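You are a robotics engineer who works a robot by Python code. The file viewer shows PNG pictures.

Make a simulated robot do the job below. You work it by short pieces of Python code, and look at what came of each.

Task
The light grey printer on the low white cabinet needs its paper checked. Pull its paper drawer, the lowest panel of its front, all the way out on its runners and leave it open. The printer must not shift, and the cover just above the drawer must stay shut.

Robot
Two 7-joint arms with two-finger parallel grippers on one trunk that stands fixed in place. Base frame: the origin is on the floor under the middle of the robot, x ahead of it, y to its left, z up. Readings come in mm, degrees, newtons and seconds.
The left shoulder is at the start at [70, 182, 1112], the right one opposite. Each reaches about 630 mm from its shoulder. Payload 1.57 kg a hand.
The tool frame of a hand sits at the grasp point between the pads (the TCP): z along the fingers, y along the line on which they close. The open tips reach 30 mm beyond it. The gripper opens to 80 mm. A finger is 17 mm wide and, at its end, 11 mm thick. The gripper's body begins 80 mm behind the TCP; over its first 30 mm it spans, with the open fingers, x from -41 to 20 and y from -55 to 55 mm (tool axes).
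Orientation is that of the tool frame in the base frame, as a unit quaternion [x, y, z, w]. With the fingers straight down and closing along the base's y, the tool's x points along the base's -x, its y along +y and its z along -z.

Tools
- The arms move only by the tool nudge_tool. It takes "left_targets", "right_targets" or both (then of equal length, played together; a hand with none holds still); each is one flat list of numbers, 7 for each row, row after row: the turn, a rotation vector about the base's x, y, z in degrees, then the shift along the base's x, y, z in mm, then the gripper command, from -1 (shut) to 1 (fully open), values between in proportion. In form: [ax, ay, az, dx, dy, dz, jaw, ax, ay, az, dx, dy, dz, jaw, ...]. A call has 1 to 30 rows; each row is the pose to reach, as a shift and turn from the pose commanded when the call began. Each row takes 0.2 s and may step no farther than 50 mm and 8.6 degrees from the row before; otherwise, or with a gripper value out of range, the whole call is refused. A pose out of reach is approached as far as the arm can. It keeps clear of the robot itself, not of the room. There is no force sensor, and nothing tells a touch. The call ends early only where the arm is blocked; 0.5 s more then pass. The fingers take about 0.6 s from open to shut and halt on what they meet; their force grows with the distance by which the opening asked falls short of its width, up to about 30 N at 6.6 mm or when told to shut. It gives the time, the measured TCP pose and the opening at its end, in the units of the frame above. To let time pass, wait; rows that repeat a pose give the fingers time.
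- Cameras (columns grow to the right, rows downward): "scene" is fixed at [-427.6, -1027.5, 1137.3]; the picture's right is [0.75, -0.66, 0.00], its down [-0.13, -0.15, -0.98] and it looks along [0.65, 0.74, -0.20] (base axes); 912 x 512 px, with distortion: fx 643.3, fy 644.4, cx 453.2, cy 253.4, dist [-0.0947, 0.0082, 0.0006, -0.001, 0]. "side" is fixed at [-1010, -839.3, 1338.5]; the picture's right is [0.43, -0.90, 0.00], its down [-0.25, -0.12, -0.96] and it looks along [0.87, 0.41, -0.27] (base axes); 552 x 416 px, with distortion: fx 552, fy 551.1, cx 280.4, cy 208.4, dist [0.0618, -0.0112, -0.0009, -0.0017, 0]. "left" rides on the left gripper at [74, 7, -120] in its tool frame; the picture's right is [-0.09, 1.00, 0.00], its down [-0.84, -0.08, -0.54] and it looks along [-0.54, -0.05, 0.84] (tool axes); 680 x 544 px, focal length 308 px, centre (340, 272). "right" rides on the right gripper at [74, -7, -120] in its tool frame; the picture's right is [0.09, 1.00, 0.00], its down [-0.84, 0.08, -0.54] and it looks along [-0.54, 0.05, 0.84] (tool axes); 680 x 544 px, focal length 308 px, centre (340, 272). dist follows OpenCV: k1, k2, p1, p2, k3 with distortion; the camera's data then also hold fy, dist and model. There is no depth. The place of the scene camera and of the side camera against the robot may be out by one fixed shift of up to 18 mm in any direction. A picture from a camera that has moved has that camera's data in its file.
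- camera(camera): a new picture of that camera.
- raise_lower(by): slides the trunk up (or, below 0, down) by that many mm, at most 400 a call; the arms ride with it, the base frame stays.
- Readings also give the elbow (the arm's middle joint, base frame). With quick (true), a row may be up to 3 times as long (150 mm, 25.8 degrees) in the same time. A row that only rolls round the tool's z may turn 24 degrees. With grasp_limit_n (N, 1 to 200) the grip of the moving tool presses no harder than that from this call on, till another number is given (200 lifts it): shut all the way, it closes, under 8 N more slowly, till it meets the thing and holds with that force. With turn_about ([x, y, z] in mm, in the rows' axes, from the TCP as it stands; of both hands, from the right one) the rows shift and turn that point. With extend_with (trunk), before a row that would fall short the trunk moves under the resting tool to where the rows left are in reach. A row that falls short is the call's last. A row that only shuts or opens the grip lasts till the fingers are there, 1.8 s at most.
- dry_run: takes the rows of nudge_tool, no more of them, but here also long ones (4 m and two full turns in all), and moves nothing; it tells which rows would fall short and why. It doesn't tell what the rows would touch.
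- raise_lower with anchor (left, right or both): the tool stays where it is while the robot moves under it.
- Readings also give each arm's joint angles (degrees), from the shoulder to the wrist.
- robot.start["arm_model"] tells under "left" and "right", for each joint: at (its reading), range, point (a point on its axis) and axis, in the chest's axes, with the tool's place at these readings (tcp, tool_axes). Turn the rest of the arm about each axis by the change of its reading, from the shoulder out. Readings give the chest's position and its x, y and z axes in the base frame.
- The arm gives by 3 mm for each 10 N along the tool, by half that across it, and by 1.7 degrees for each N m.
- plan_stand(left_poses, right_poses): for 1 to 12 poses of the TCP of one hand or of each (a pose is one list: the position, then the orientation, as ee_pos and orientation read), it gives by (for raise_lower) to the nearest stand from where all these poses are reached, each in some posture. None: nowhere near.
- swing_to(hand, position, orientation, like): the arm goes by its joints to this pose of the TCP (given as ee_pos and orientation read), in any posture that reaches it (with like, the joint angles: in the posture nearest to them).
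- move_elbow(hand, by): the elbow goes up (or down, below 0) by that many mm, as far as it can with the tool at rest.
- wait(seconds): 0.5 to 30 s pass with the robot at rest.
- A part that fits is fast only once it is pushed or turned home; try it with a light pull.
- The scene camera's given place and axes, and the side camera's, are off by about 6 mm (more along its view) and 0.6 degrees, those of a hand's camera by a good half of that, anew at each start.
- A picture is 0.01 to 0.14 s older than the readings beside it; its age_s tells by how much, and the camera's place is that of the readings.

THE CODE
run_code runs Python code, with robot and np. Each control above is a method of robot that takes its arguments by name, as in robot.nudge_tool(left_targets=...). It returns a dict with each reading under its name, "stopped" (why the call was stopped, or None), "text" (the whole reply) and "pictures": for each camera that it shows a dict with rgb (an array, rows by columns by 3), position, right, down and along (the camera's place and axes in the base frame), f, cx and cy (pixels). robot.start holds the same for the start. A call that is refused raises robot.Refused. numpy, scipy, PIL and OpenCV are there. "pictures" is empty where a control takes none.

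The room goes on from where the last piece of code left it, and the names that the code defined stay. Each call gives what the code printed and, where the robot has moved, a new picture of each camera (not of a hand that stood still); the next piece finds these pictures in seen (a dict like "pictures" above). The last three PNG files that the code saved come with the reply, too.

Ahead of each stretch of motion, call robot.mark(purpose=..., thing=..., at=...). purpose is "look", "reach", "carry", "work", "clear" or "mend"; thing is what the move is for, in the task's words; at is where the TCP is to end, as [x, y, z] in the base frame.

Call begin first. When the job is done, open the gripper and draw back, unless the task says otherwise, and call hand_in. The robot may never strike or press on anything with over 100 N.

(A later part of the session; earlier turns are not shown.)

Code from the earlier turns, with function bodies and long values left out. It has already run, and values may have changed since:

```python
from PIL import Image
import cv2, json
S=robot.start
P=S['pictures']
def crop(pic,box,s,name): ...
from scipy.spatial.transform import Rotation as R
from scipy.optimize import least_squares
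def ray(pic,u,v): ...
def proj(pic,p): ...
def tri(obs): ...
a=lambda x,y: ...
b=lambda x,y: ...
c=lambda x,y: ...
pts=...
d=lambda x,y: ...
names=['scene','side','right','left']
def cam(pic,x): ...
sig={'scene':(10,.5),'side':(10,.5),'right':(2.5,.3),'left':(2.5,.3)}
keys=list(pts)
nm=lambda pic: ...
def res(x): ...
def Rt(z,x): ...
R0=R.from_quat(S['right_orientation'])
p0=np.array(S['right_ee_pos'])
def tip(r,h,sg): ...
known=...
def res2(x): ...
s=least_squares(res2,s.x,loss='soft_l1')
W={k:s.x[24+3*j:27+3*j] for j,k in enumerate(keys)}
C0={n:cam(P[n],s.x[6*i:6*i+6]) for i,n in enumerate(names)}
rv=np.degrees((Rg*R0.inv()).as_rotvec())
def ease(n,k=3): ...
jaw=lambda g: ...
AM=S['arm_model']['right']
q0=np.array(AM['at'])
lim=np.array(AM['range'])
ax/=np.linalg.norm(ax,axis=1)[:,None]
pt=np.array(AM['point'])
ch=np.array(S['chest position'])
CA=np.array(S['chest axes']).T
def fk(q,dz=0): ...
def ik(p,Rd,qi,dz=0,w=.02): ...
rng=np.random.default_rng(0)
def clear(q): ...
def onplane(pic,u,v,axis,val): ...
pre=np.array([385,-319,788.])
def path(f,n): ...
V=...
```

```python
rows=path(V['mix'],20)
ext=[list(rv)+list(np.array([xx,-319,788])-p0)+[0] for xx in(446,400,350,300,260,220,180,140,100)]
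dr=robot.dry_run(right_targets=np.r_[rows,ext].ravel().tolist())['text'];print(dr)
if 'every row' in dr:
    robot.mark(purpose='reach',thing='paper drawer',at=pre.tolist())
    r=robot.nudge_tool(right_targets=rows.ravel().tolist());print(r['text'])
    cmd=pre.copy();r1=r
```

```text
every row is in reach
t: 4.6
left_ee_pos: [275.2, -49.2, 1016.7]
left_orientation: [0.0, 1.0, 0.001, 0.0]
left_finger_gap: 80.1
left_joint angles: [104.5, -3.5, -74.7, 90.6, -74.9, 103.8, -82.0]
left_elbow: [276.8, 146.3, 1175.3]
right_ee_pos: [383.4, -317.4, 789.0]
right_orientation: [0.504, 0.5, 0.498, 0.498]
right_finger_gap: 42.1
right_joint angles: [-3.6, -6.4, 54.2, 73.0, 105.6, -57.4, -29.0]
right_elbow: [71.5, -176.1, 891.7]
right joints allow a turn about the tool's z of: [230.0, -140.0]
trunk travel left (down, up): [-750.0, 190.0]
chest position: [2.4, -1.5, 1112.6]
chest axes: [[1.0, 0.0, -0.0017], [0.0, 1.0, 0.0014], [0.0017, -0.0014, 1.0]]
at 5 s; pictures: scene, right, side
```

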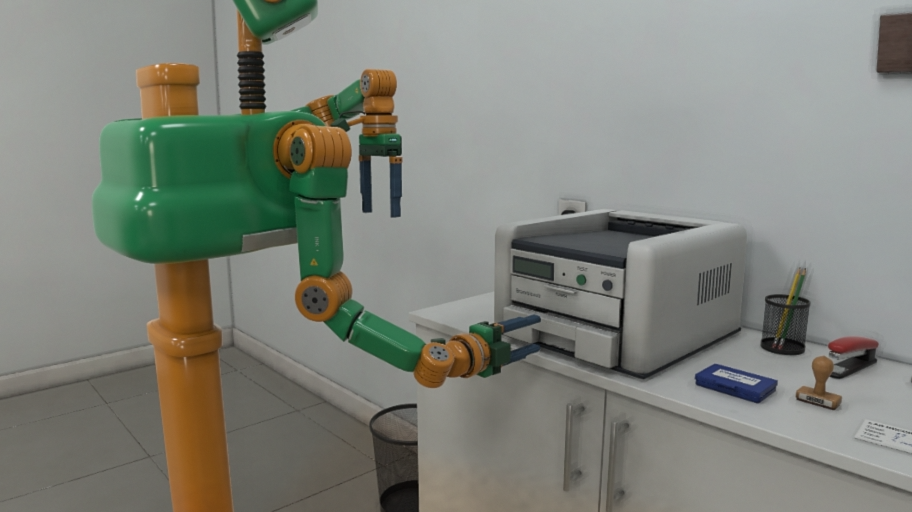

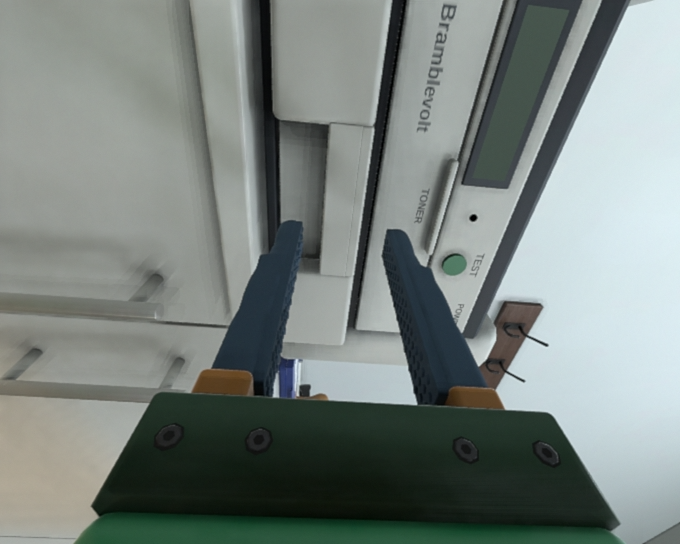

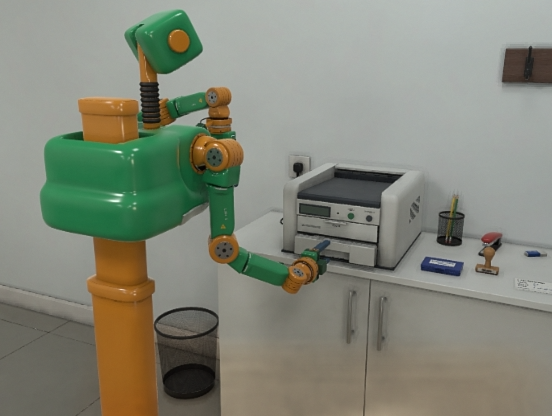

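```python
P1=dict(seen);print({k:v for k,v in P1['right'].items() if k!='rgb'})
im=P1['right']['rgb'].copy()
crop(P1['right'],(250,100,490,350),5,'a.png')
crop(P1['scene'],(460,270,660,390),6,'b.png')
for k in keys:print(k,proj(P1['right'],W[k]).round(1))
for sg in(-1,1):
    for xx in(-8.5,8.5):print(sg,xx,proj(P1['right'],np.array(r['right_ee_pos'])+R.from_quat(r['right_orientation']).apply([xx,sg*21,30])).round(1))
```

```text
{'position': array([ 262.3, -244.9,  782.9]), 'right': array([0.0047, 0.0886, 0.996 ]), 'down': array([-0.5449, -0.835 ,  0.0769]), 'along': array([ 0.8385, -0.5431,  0.0443]), 'f': 308.0, 'cx': 340.0, 'cy': 272.0, 'age_s': 0.042}
green [[452.1 260.5]]
power [[434.7 312.4]]
led [[470.8 214.1]]
dr top right front [[340.  340.6]]
dr bot right front [[277.8 333.5]]
notch R top front [[349.6 273.5]]
notch R bot front [[277.2 266.7]]
notch L top front [[370.4 126.7]]
notch L bot front [[273.3 113.8]]
bridge R low [[318.1 269.8]]
bridge L low [[323.9 120.2]]
dr top right back [[343. 325.]]
cover top right [[405.3 328.2]]
cover bot right [[354.3 325.1]]
panel top right [[457.5 333.6]]
dr top left front [[388.2 -58.5]]
dr bot left front [[269.1 -74.7]]
base L front [[ 254.6 -250.1]]
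base R front [[276.3 360.1]]
door gap top [[221.9 322.8]]
-1 -8.5 [[300.9 243.5]]
-1 8.5 [[301.6 214.6]]
1 -8.5 [[376.2 249.6]]
1 8.5 [[381.2 221.4]]
at 5 s; pictures: a.png, b.png
```

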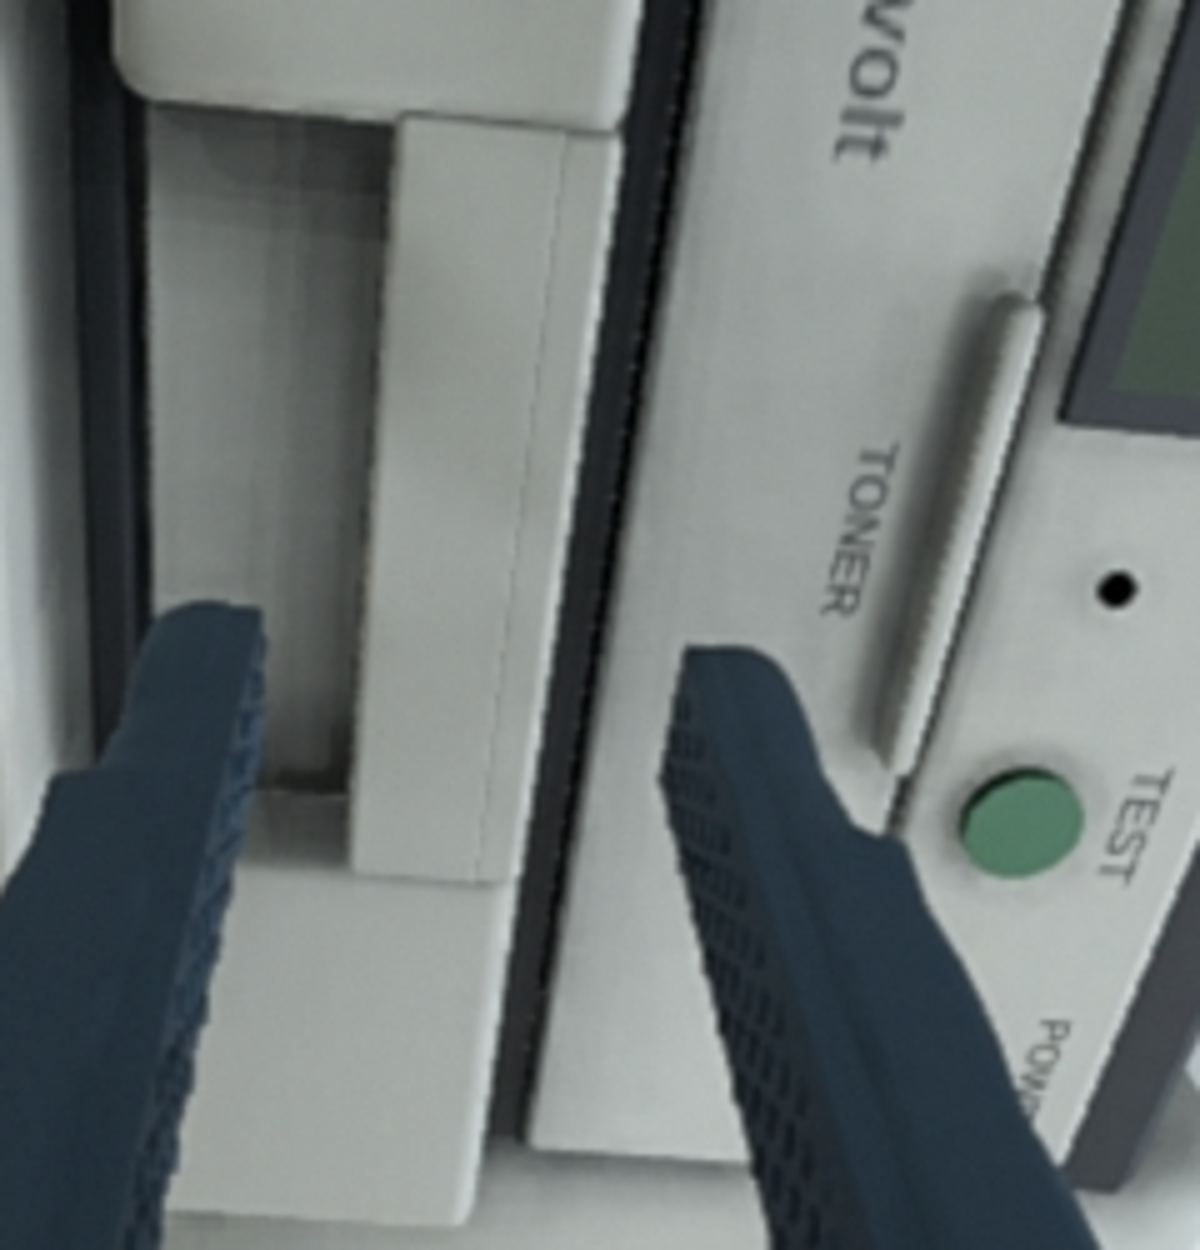

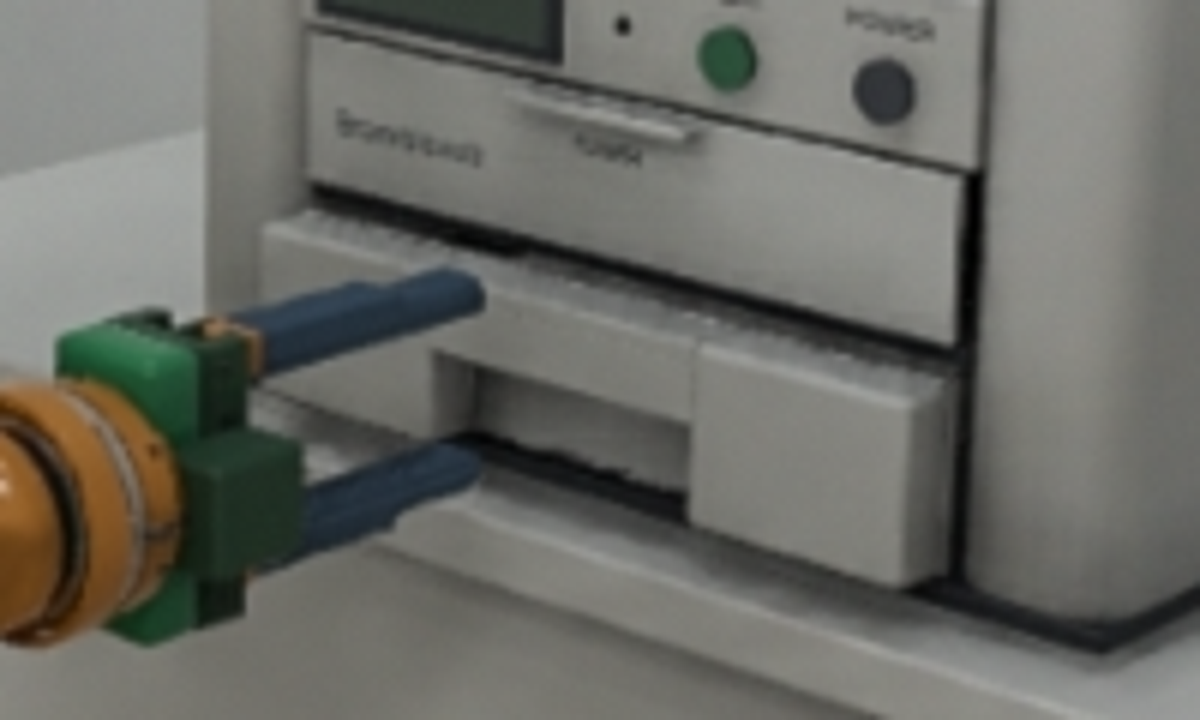

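```python
e=lambda x,y:(P1['right'],250+x/5-.5,100+y/5-.5)
g=lambda x,y:(460+x/6-.5,270+y/6-.5)
new={'green':e(1023,826),'led':e(1116,589),'dr top right front':e(468,1225),'notch R top front':e(513,884),'notch L top front':e(620,134),'bridge R low':e(352,872),'bridge L low':e(400,116),'cover bot right':e(530,1147),'notch L bot front':e(117,92)}
for k,v in new.items():pts[k].append(v)
known+=[('scene',np.array(r['right_ee_pos'])+R.from_quat(r['right_orientation']).apply([0,26.5,30]),*g(472,287)),('scene',np.array(r['right_ee_pos'])+R.from_quat(r['right_orientation']).apply([0,-26.5,30]),*g(467,463))]
Rr0=R.from_quat(S['right_orientation']);Rr1=R.from_quat(r1['right_orientation'])
def hcam(pic,Rh,x):return cam(pic,np.r_[Rh.apply(x[:3]),Rh.apply(x[3:])])
def cams(x):
    return {id(P['scene']):cam(P['scene'],x[:6]),id(P['side']):cam(P['side'],x[6:12]),id(P['right']):hcam(P['right'],Rr0,x[12:18]),id(P1['right']):hcam(P1['right'],Rr1,x[12:18]),id(P['left']):cam(P['left'],x[18:24])}
def res3(x):
    C=cams(x);o=[]
    for i,n in enumerate(names): o+=list(x[6*i:6*i+3]/sig[n][0])+list(x[6*i+3:6*i+6]/sig[n][1])
    for j,k in enumerate(keys):
        for pic,u,v in pts[k]: o+=list((proj(C[id(pic)],x[24+3*j:27+3*j])[0]-[u,v])/.6)
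    return np.r_[o,np.concatenate([(proj(C[id(P[n])],p)[0]-[u,v])/.6 for n,p,u,v in known])]
s=least_squares(res3,s.x,loss='soft_l1')
print(s.x[:24].reshape(4,6).round(2),s.cost)
W={k:s.x[24+3*j:27+3*j] for j,k in enumerate(keys)}
for k in keys:print(k,W[k].round(1))
C=cams(s.x);cr=C[id(P1['right'])];cs=C[id(P['scene'])];cd=C[id(P['side'])];XR=s.x[12:18].copy()
print('recess back', onplane(cr,*e(300,793)[1:],1,W['bridge R low'][1]).round(1),'front',onplane(cr,*e(300,867)[1:],1,W['bridge R low'][1]).round(1))
for sg in(-1,1):
    for xx in(-8.5,8.5):print(sg,xx,proj(cr,np.array(r['right_ee_pos'])+Rr1.apply([xx,sg*21,30])).round(1))
print(e(260,607)[1:],e(687,648)[1:],e(660,778)[1:])
# heading of printer from long lines: bridge top edge, base front, base side
print('base side',onplane(cs,646.5,377.5,2,738).round(),onplane(cs,741,330.5,2,738).round())
```

```text
[[ 8.79 -3.74  8.76  0.55  0.15 -0.43]
 [ 3.86 -3.25  5.55  0.05 -0.03 -0.06]
 [ 0.63 -1.31  2.1  -0.13 -0.06 -0.18]
 [ 0.2  -0.34 -3.79 -0.1   0.28 -0.16]] 41.34824119651449
green [ 474.5 -364.8  883.9]
power [ 474.4 -419.4  884.1]
led [ 476.  -324.8  886.4]
dr top right front [ 456.  -444.1  801.7]
dr bot right front [ 457.7 -442.6  745.7]
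notch R top front [ 454.9 -371.3  801.8]
notch R bot front [ 455.1 -371.   747.1]
notch L top front [ 454.7 -268.5  802.2]
notch L bot front [ 456.3 -269.4  745.8]
bridge R low [ 454.6 -370.7  777.8]
bridge L low [ 455.5 -269.1  777.3]
dr top right back [ 476.3 -444.3  803.5]
cover top right [ 477.6 -444.   862.9]
cover bot right [ 477.3 -444.4  814.1]
panel top right [ 479.4 -447.8  915.3]
dr top left front [ 456.  -194.7  800.2]
dr bot left front [ 455.5 -194.4  747.5]
base L front [ 475.8 -141.1  739.7]
base R front [ 476.  -499.3  739.7]
door gap top [ 458.  -434.6  697.7]
recess back [ 476.  -370.7  768.3] front [ 454.8 -370.7  770.1]
-1 -8.5 [[301.8 246. ]]
-1 8.5 [[302.7 217.1]]
1 -8.5 [[377.7 252.3]]
1 8.5 [[382.9 224. ]]
(301.5, 220.9) (386.9, 229.1) (381.5, 255.1)
base side [ 481. -501.  738.] [ 840. -502.  738.]
at 5 s; pictures: none, as the robot has not moved
```

```python
dlt=np.array([57.5,-2.3,0.3])
robot.mark(purpose='reach',thing='paper drawer',at=[441,-320,789])
rows=[[0,0,0,*(dlt*t),jaw(42)] for t in(.2,.5,.78,.94,1)]
r=robot.nudge_tool(right_targets=np.ravel(rows).tolist());print(r['text'])
rA=r;picA=robot.camera(camera='right')['pictures']['right']
pa=np.array(r['right_ee_pos'])
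if r['stopped'] is None and np.linalg.norm(pa-[441,-319.7,789.3])<2.5:
    r=robot.nudge_tool(right_targets=[0,0,0,0,0,0,-1],grasp_limit_n=14);print(r['text'])
rG=r
crop(picA,(250,120,490,350),4,'a.png')
```

```text
t: 6.5
left_ee_pos: [275.4, -49.1, 1016.7]
left_orientation: [0.0, 1.0, 0.001, 0.0]
left_finger_gap: 80.1
left_joint angles: [104.5, -3.5, -74.7, 90.7, -74.9, 103.8, -81.9]
left_elbow: [276.8, 146.3, 1175.3]
right_ee_pos: [439.6, -320.8, 788.1]
right_orientation: [0.504, 0.5, 0.498, 0.498]
right_finger_gap: 42.1
right_joint angles: [7.4, -1.8, 52.1, 60.8, 103.4, -53.0, -32.8]
right_elbow: [113.6, -195.2, 897.4]
right joints allow a turn about the tool's z of: [230.0, -140.0]
trunk travel left (down, up): [-750.0, 190.0]
chest position: [2.9, -1.4, 1112.6]
chest axes: [[1.0, 0.0, -0.0021], [0.0, 1.0, 0.0014], [0.0021, -0.0014, 1.0]]
t: 7.8
left_ee_pos: [275.1, -48.8, 1016.7]
left_orientation: [0.0, 1.0, 0.001, 0.0]
left_finger_gap: 80.1
left_joint angles: [104.5, -3.6, -74.7, 90.6, -74.9, 103.8, -82.0]
left_elbow: [276.8, 146.3, 1175.3]
right_ee_pos: [440.1, -320.1, 788.8]
right_orientation: [0.501, 0.499, 0.5, 0.5]
right_finger_gap: 25.6
right_joint angles: [7.6, -1.9, 52.2, 60.5, 103.6, -53.2, -33.3]
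right_elbow: [113.3, -193.1, 901.7]
right joints allow a turn about the tool's z of: [230.0, -140.0]
trunk travel left (down, up): [-750.0, 190.0]
chest position: [1.7, -1.0, 1112.2]
chest axes: [[1.0, 0.0, -0.0016], [0.0, 1.0, 0.0009], [0.0016, -0.0009, 1.0]]
at 8 s; pictures: scene, right, side, a.png
```

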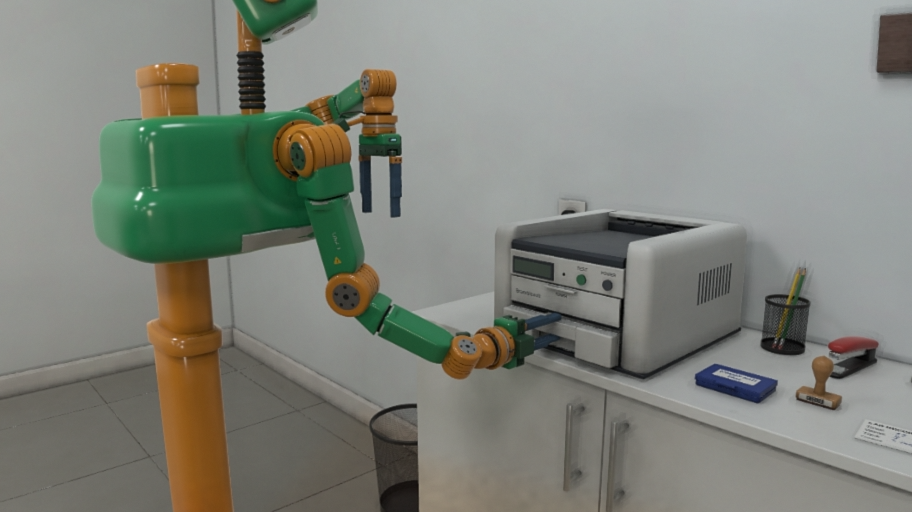

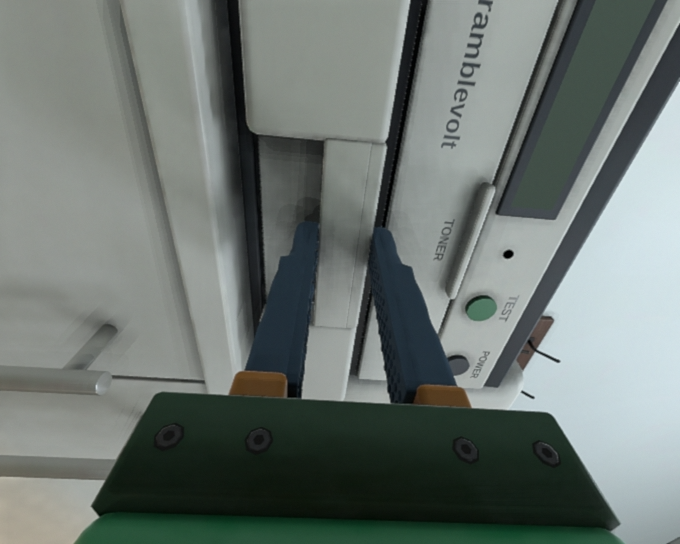

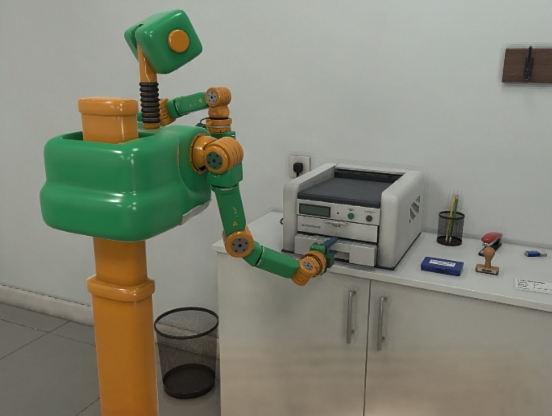

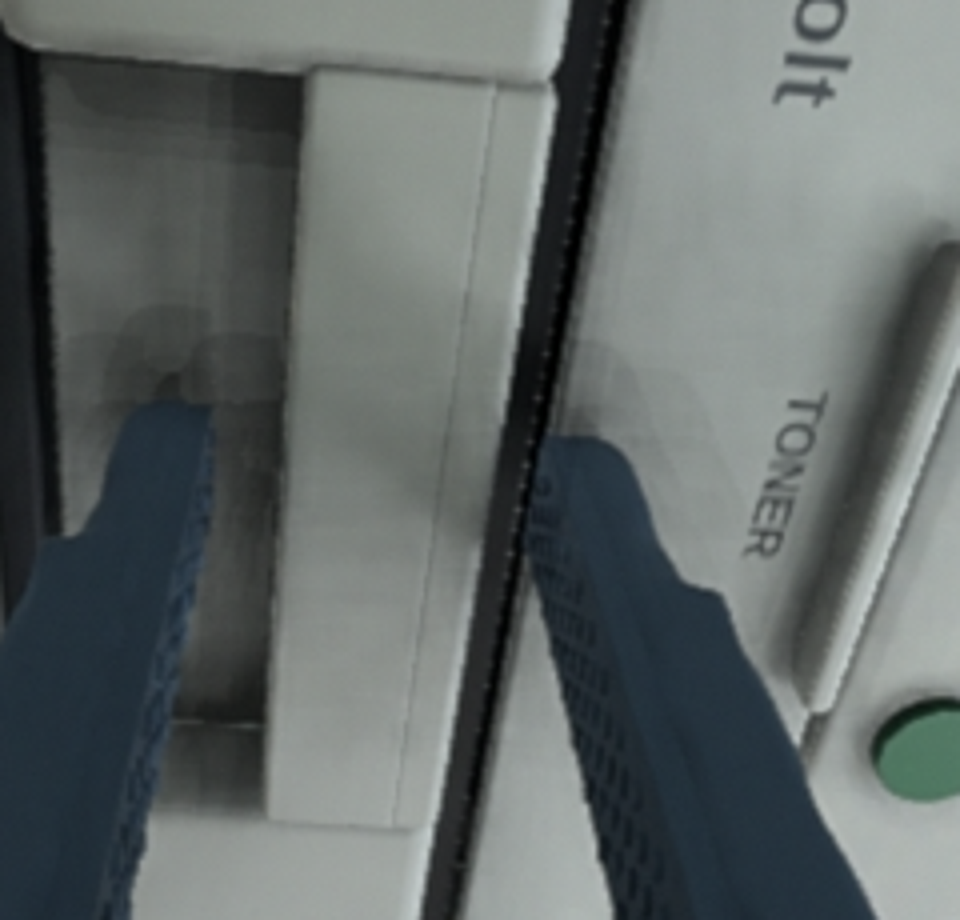

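```python
PG=dict(seen);xg=rG['right_ee_pos'][0];pulled=0
def pull(dist,n,k=3):
    global pulled,r
    rows=[[0,0,0,-dist*t,0,0,-1] for t in ease(n,k)]
    r=robot.nudge_tool(right_targets=np.ravel(rows).tolist());pulled+=dist
    print('asked',pulled,'moved',round(xg-r['right_ee_pos'][0],1),r['right_ee_pos'],r['right_orientation'],r['right_finger_gap'],r['stopped'],r['right_joint angles'],r['chest position'])
def shift(p_,q_,box):
    x0,y0,x1,y1=box
    A=cv2.cvtColor(p_['rgb'],cv2.COLOR_RGB2GRAY).astype(np.float32);B=cv2.cvtColor(q_['rgb'],cv2.COLOR_RGB2GRAY).astype(np.float32)
    Wm=np.array([[1,0,x0],[0,1,y0]],np.float32)
    cc,Wm=cv2.findTransformECC(A[y0:y1,x0:x1],B,Wm,cv2.MOTION_TRANSLATION,(3,100,1e-6),None,3)
    return (Wm[:,2]-[x0,y0]).round(2),round(cc,3)
def check():
    sc=robot.camera(camera='scene')['pictures']['scene'];h=robot.camera(camera='right')['pictures']['right']
    print('printer px',shift(P['scene'],sc,(690,255,750,340)),shift(P['scene'],sc,(510,245,625,292)))
    print('slip px',shift(PG['right'],h,(300,120,378,165)))
    return sc,h
robot.mark(purpose='work',thing='paper drawer',at=[350,-320,789])
pull(90,10)
sc,h=check()
crop(sc,(400,230,680,420),4,'a.png')
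```

```text
asked 90 moved 88.3 [351.8, -319.9, 788.9] [0.5, 0.499, 0.5, 0.501] 25.6 None [-8.5, -8.0, 56.7, 76.4, 107.9, -61.5, -28.8] [2.7, -2.3, 1114.7]
printer px (array([ 0.01, -0.04]), 0.999) (array([ 0.01, -0.02]), 0.998)
slip px (array([-0.06,  0.09]), 0.997)
at 10 s; pictures: scene, right, side, a.png
```

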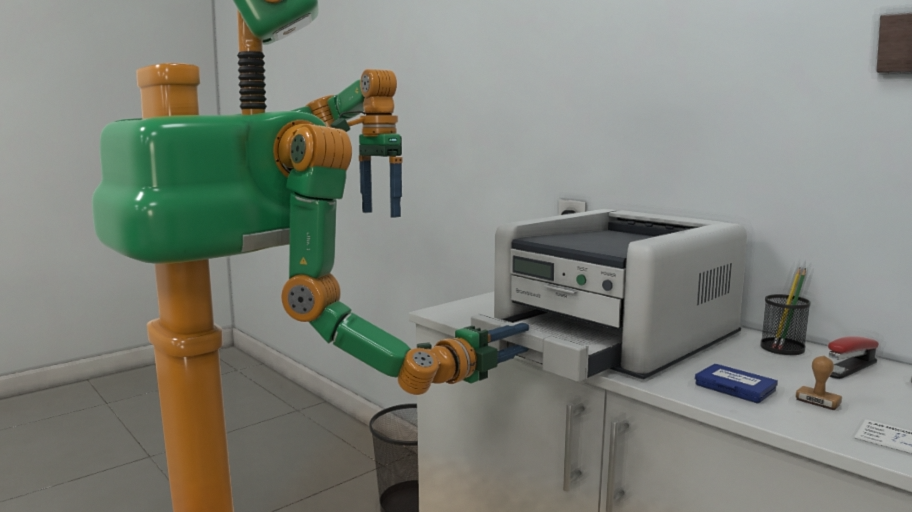

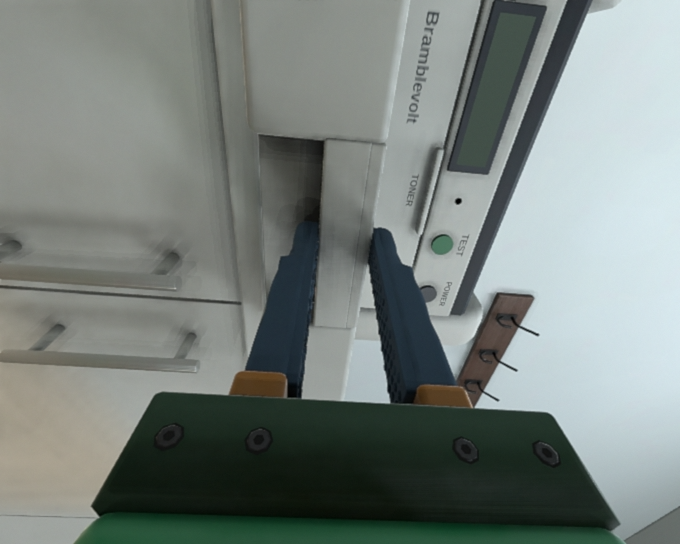

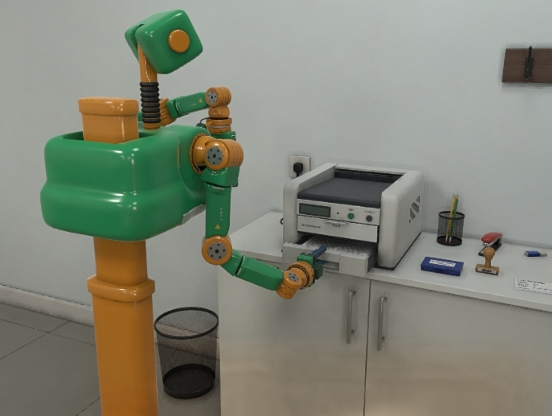

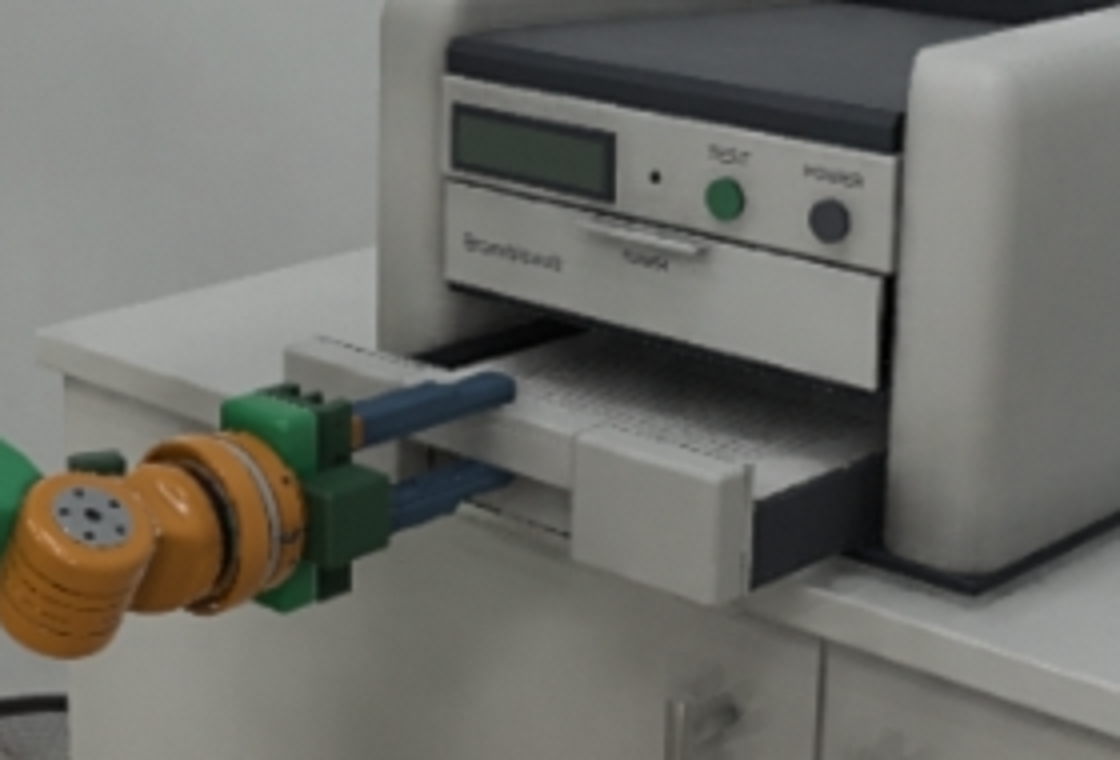

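```python
robot.mark(purpose='work',thing='paper drawer',at=[260,-320,789])
def step(dist,lim_=10):
    global pulled,r
    r=robot.nudge_tool(right_targets=[0,0,0,-dist/2,0,0,-1,0,0,0,-dist,0,0,-1],grasp_limit_n=lim_);pulled+=dist
    lag=pulled-(xg-r['right_ee_pos'][0])
    sc=robot.camera(camera='scene')['pictures']['scene'];h=robot.camera(camera='right')['pictures']['right']
    ps=shift(P['scene'],sc,(690,255,750,340))[0]
    try: sl=shift(PG['right'],h,(300,120,378,165))[0]
    except Exception: sl=np.array([99,99])
    print(r['t'],'asked',pulled,'lag',round(lag,1),r['right_ee_pos'],r['right_finger_gap'],r['stopped'],'printer',ps,'slip',sl)
    return lag,ps,sl,sc,h
for i in range(8):
    lag,ps,sl,sc,h=step(18)
    if lag>3.5 or np.abs(ps).max()>.3 or np.abs(sl).max()>1 or r['stopped']:break
print(r['text'])
crop(sc,(380,230,680,430),4,'a.png')
```

```text
10.9 asked 108 lag 0.6 [332.7, -320.7, 789.6] 25.6 None printer [ 0.01 -0.02] slip [-0.01  0.1 ]
11.8 asked 126 lag 0.7 [314.8, -320.3, 789.6] 25.6 None printer [ 0.01 -0.04] slip [-0.05  0.08]
12.5 asked 144 lag 1.0 [297.1, -321.4, 789.6] 25.6 None printer [ 0.   -0.03] slip [-0.08  0.07]
13.4 asked 162 lag 1.0 [279.1, -320.4, 788.7] 25.6 None printer [ 0.01 -0.05] slip [-0.12  0.16]
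14.1 asked 180 lag 2.0 [262.1, -319.3, 789.9] 25.6 None printer [ 0.   -0.03] slip [-0.14  0.26]
15.0 asked 198 lag 1.9 [244.0, -319.3, 788.2] 25.7 None printer [ 0.01 -0.05] slip [-0.09  0.17]
15.9 asked 216 lag 1.4 [225.5, -320.9, 788.8] 25.7 None printer [ 0.01 -0.03] slip [-0.11  0.2 ]
16.7 asked 234 lag -0.0 [206.1, -320.8, 789.9] 25.7 None printer [ 0.02 -0.02] slip [-0.08  0.17]
t: 16.7
left_ee_pos: [275.1, -49.3, 1016.8]
left_orientation: [0.0, 1.0, 0.001, 0.0]
left_finger_gap: 80.1
left_joint angles: [104.5, -3.4, -74.7, 90.8, -74.9, 103.8, -82.0]
left_elbow: [276.8, 146.3, 1175.3]
right_ee_pos: [206.1, -320.8, 789.9]
right_orientation: [0.5, 0.498, 0.5, 0.502]
right_finger_gap: 25.7
right_joint angles: [-27.2, -11.3, 67.3, 75.9, 120.5, -81.7, -33.2]
right_elbow: [-20.0, -160.3, 913.6]
right joints allow a turn about the tool's z of: [220.0, -140.0]
trunk travel left (down, up): [-750.0, 190.0]
chest position: [1.0, -2.5, 1114.0]
chest axes: [[1.0, -0.0002, -0.0016], [0.0002, 1.0, 0.0019], [0.0016, -0.0019, 1.0]]
at 17 s; pictures: scene, right, side, a.png
```

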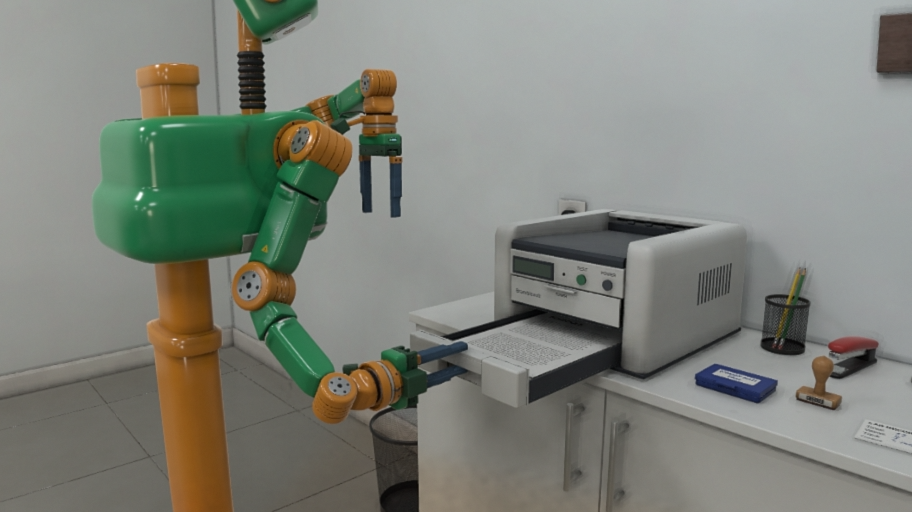

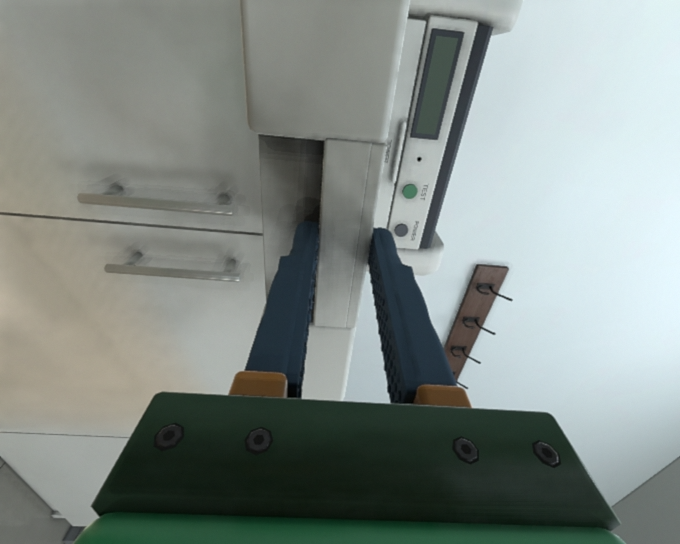

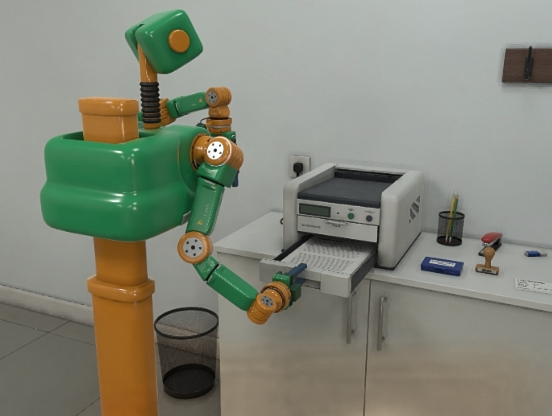

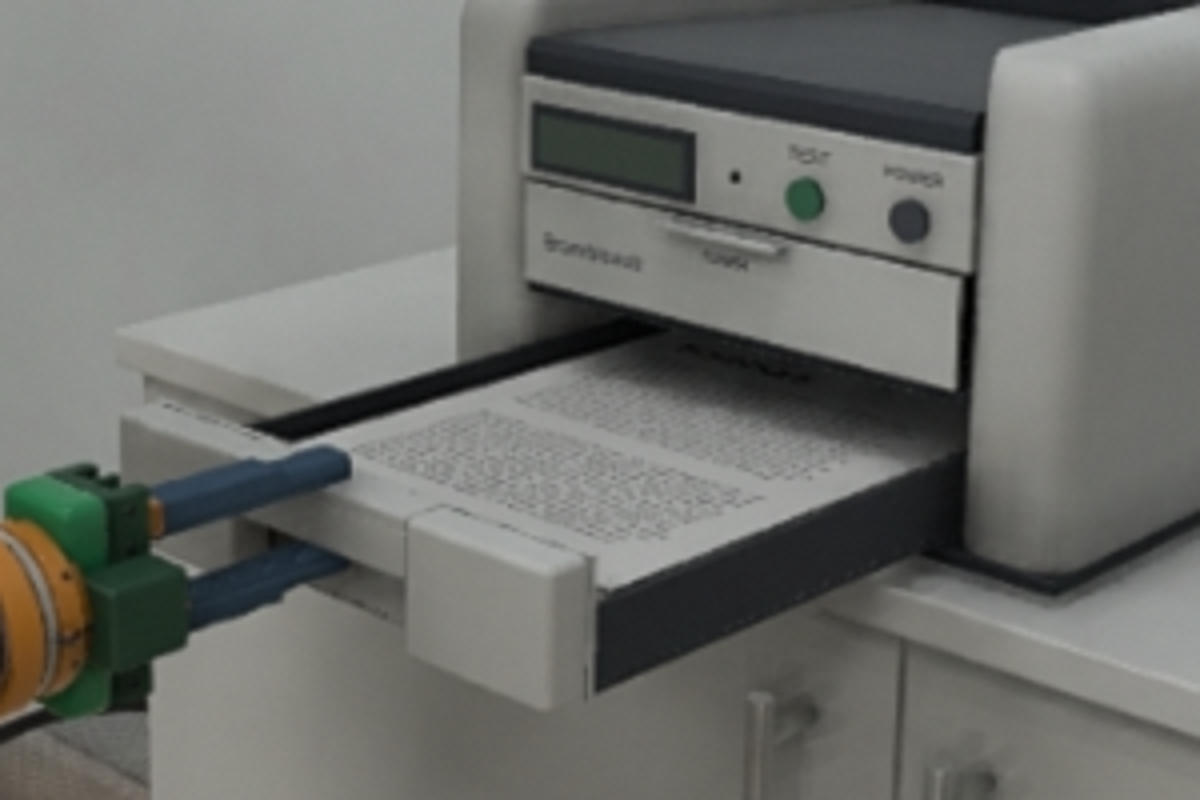

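```python
dr=robot.dry_run(right_targets=np.ravel([[0,0,0,-x,0,0,-1] for x in(15,30,45,60,75,90,110)]).tolist())['text'];print(dr)
if 'every row' in dr:
    robot.mark(purpose='work',thing='paper drawer',at=[170,-320,789])
    for i in range(4):
        lag,ps,sl,sc,h=step(15)
        if lag>3.5 or np.abs(ps).max()>.3 or np.abs(sl).max()>1 or r['stopped']:break
    print(r['text'])
    crop(sc,(380,230,680,430),4,'a.png')
```

```text
every row is in reach
17.8 asked 249 lag 1.1 [192.2, -319.6, 788.5] 25.6 None printer [ 0.02 -0.05] slip [-0.12  0.25]
18.5 asked 264 lag 1.9 [178.0, -319.4, 788.5] 25.7 None printer [-0.   -0.04] slip [-0.14  0.27]
19.2 asked 279 lag 1.1 [162.2, -319.6, 789.0] 25.7 None printer [ 0.   -0.04] slip [-0.04  0.16]
19.9 asked 294 lag -0.1 [146.0, -318.8, 788.4] 25.7 None printer [ 0.01 -0.04] slip [-0.04  0.18]
t: 19.9
left_ee_pos: [275.0, -49.4, 1016.7]
left_orientation: [0.0, 1.0, 0.001, 0.0]
left_finger_gap: 80.1
left_joint angles: [104.5, -3.6, -74.7, 90.5, -74.9, 103.8, -82.2]
left_elbow: [276.8, 146.3, 1175.3]
right_ee_pos: [146.0, -318.8, 788.4]
right_orientation: [0.5, 0.498, 0.5, 0.503]
right_finger_gap: 25.7
right_joint angles: [-32.9, -8.7, 71.1, 66.0, 125.1, -92.4, -37.6]
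right_elbow: [-41.0, -171.3, 926.7]
right joints allow a turn about the tool's z of: [230.0, -140.0]
trunk travel left (down, up): [-750.0, 190.0]
chest position: [2.2, -1.0, 1113.2]
chest axes: [[1.0, 0.0, -0.0012], [0.0, 1.0, 0.0015], [0.0012, -0.0015, 1.0]]
at 20 s; pictures: scene, right, side, a.png
```

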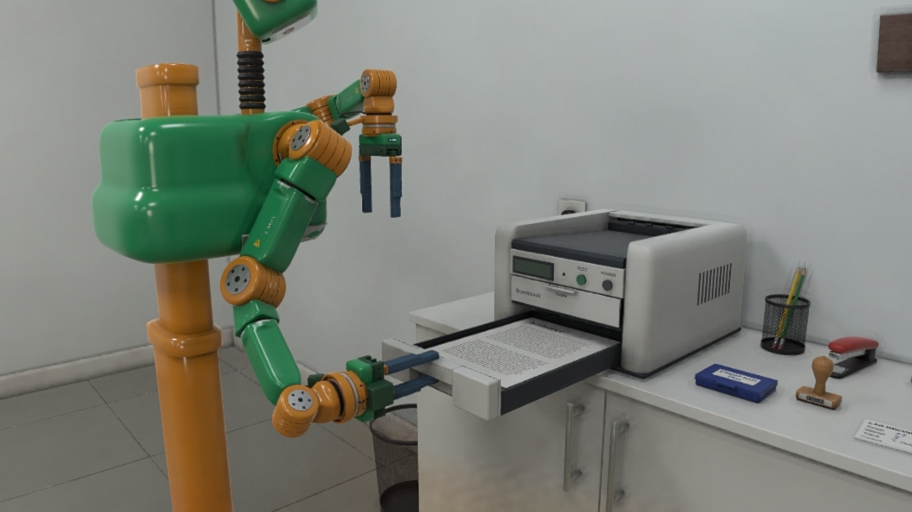

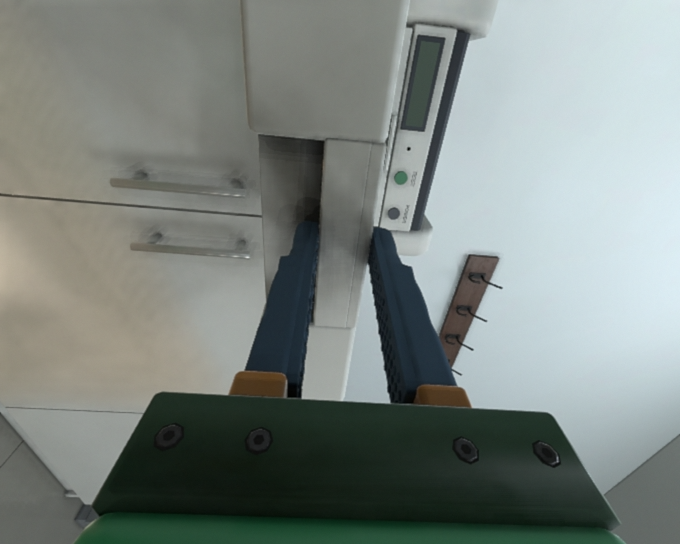

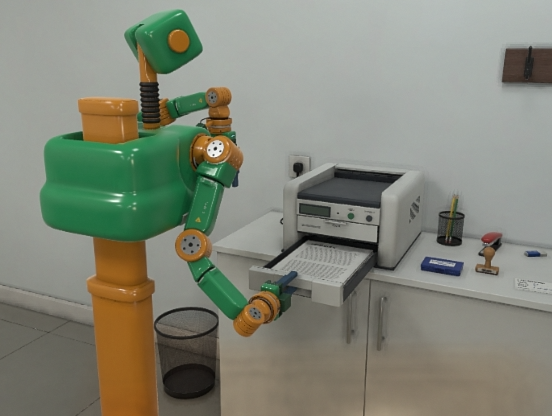

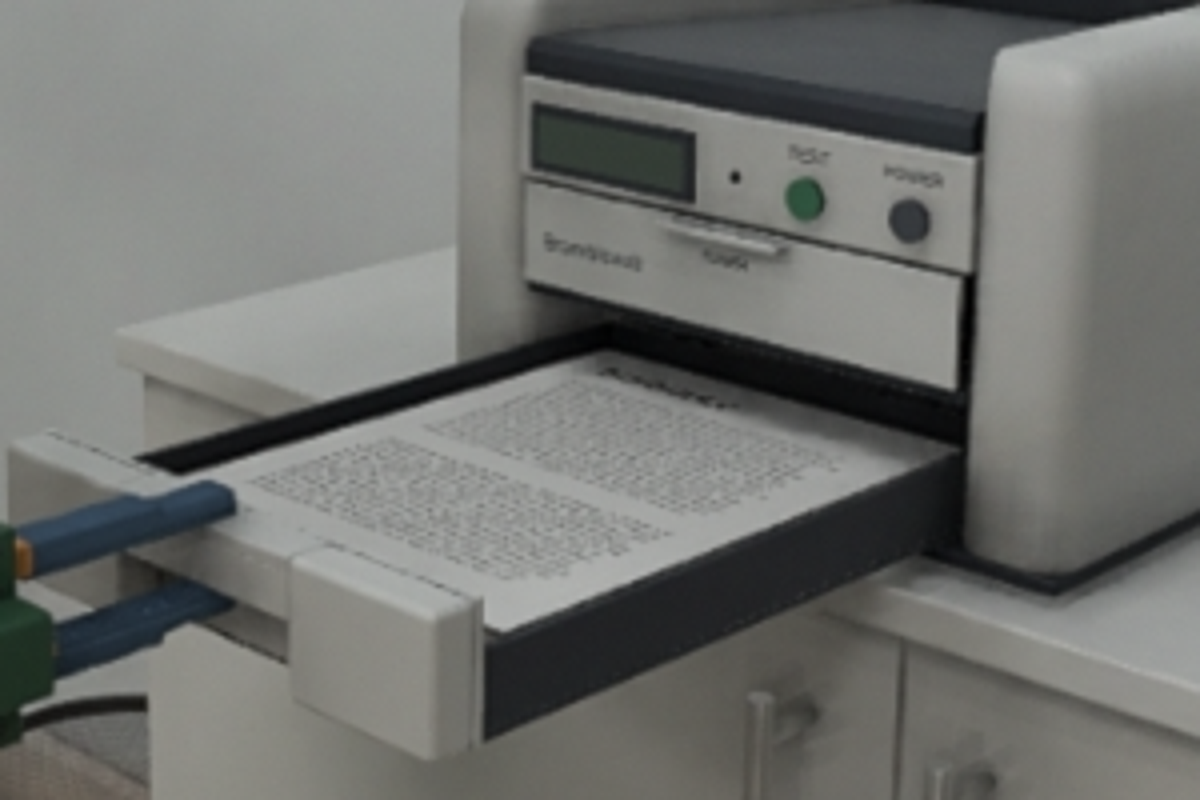

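```python
f4=lambda x,y:(380+x/4-.5,230+y/4-.5)
for y in(-200,-210):print('back-left top',onplane(cs,*f4(606,324),1,y).round(),'paper corner',onplane(cs,*f4(604,351),1,y-8).round())
print('right wall top front',onplane(cs,*f4(487,645),1,-440).round(),'rear',onplane(cs,*f4(960,455),1,-440).round(), 'front corner',onplane(cs,*f4(438,618),1,-444).round())
crop(sc,(500,290,640,380),8,'a.png')
im=np.array(Image.open('a.png')).astype(float);Image.fromarray((255*(im/255)**.5).astype(np.uint8)).save('a.png')
crop(seen['side'],(240,210,400,320),7,'b.png')
print(robot.dry_run(right_targets=np.ravel([[0,0,0,-x,0,0,-1] for x in(15,30,45,60,75,90,110)]).tolist())['text'])
```

```text
back-left top [ 532. -200.  780.] paper corner [ 521. -208.  770.]
back-left top [ 520. -210.  785.] paper corner [ 510. -218.  775.]
right wall top front [ 197. -440.  780.] rear [ 489. -440.  781.] front corner [ 168. -444.  800.]
right hand would fall short: row 7 (row 7: joint 5, 6 at its end (1 is at the shoulder); short by 9.0 mm and 0.0 degrees; the last pose is in reach with the trunk moved by -50.0 mm; with extend_with the robot looks for a place from which the rows are in reach)
at 20 s; pictures: scene, side, a.png, b.png
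```

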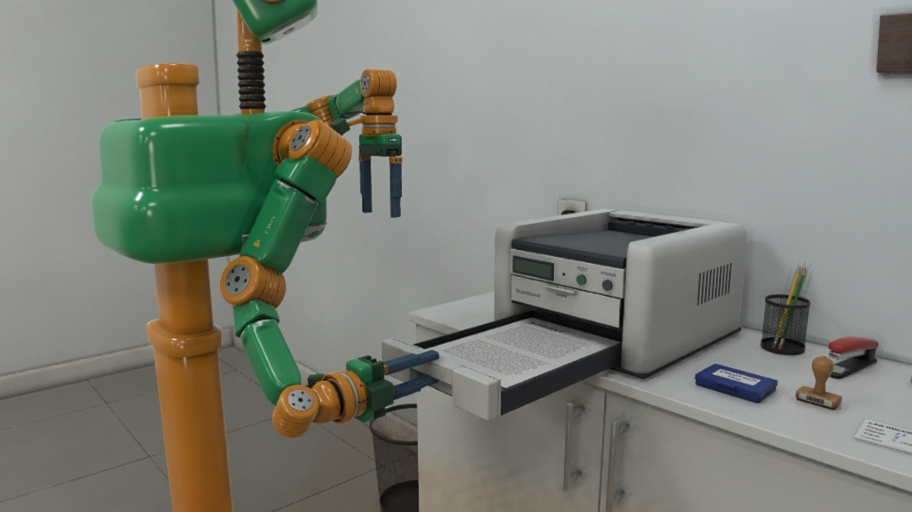

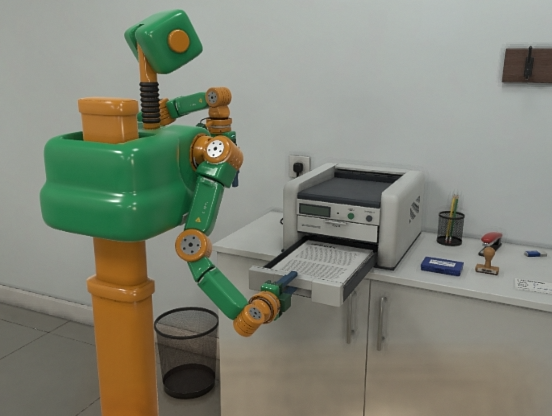

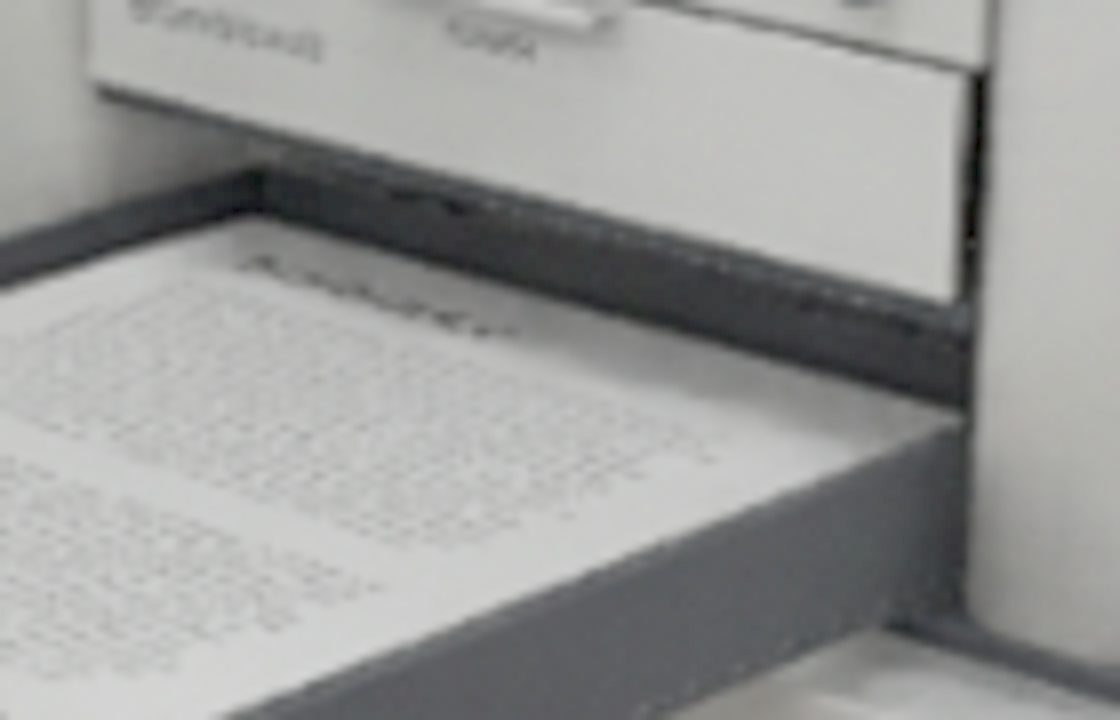

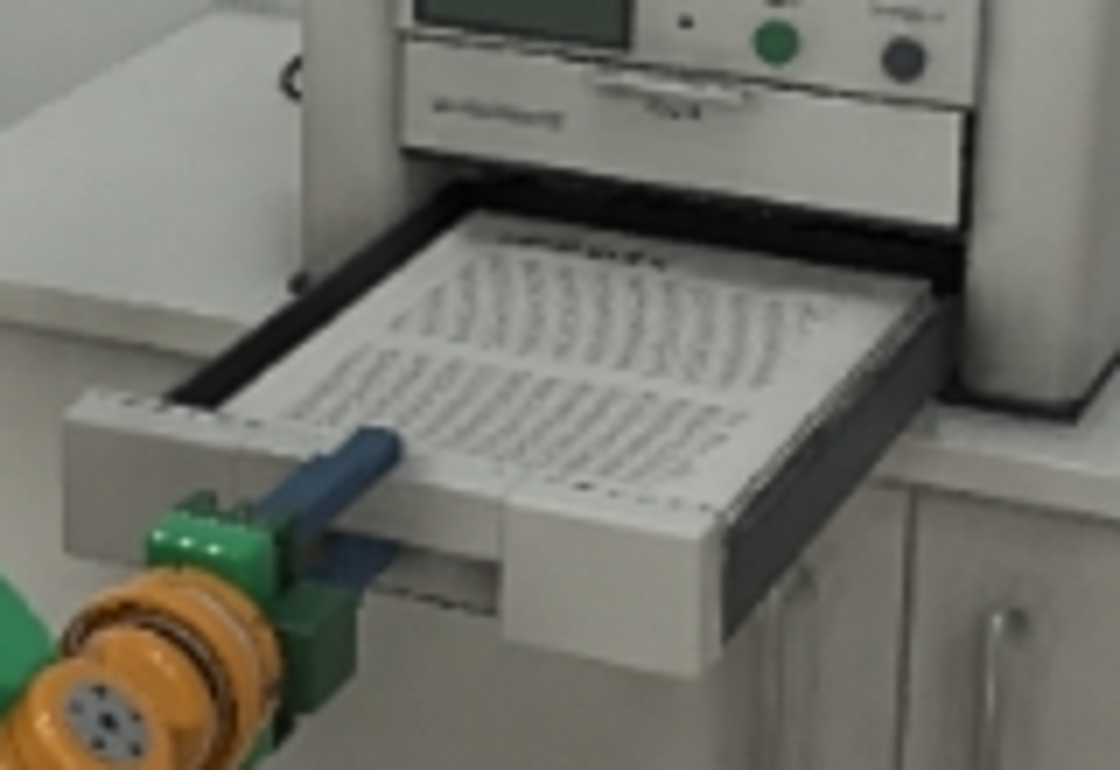

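```python
robot.mark(purpose='work',thing='paper drawer',at=[125,-320,789])
for i in range(3):
    lag,ps,sl,sc,h=step(11)
    if lag>3.2 or np.abs(ps).max()>.3 or np.abs(sl).max()>1 or r['stopped']:break
print(r['text'])
crop(sc,(360,230,660,430),4,'a.png')
```

```text
20.8 asked 305 lag 1.2 [136.3, -319.4, 788.7] 25.7 None printer [ 0.   -0.04] slip [-0.04  0.19]
21.5 asked 316 lag 1.5 [125.6, -320.4, 789.5] 25.6 None printer [ 0.02 -0.04] slip [0.01 0.14]
22.3 asked 327 lag 0.6 [113.7, -320.3, 789.4] 25.6 None printer [ 0.01 -0.04] slip [0.02 0.1 ]
t: 22.3
left_ee_pos: [275.4, -48.9, 1016.7]
left_orientation: [0.0, 1.0, 0.001, 0.0]
left_finger_gap: 80.1
left_joint angles: [104.5, -3.5, -74.7, 90.6, -74.9, 103.8, -82.2]
left_elbow: [276.8, 146.3, 1175.3]
right_ee_pos: [113.7, -320.3, 789.4]
right_orientation: [0.5, 0.498, 0.5, 0.502]
right_finger_gap: 25.6
right_joint angles: [-35.6, -6.0, 72.8, 57.8, 126.8, -98.9, -40.8]
right_elbow: [-53.1, -179.4, 929.7]
right joints allow a turn about the tool's z of: [230.0, -140.0]
trunk travel left (down, up): [-750.0, 190.0]
chest position: [2.6, -0.7, 1113.2]
chest axes: [[1.0, 0.0, -0.0015], [0.0, 1.0, 0.0013], [0.0015, -0.0013, 1.0]]
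at 22 s; pictures: scene, right, side, a.png
```

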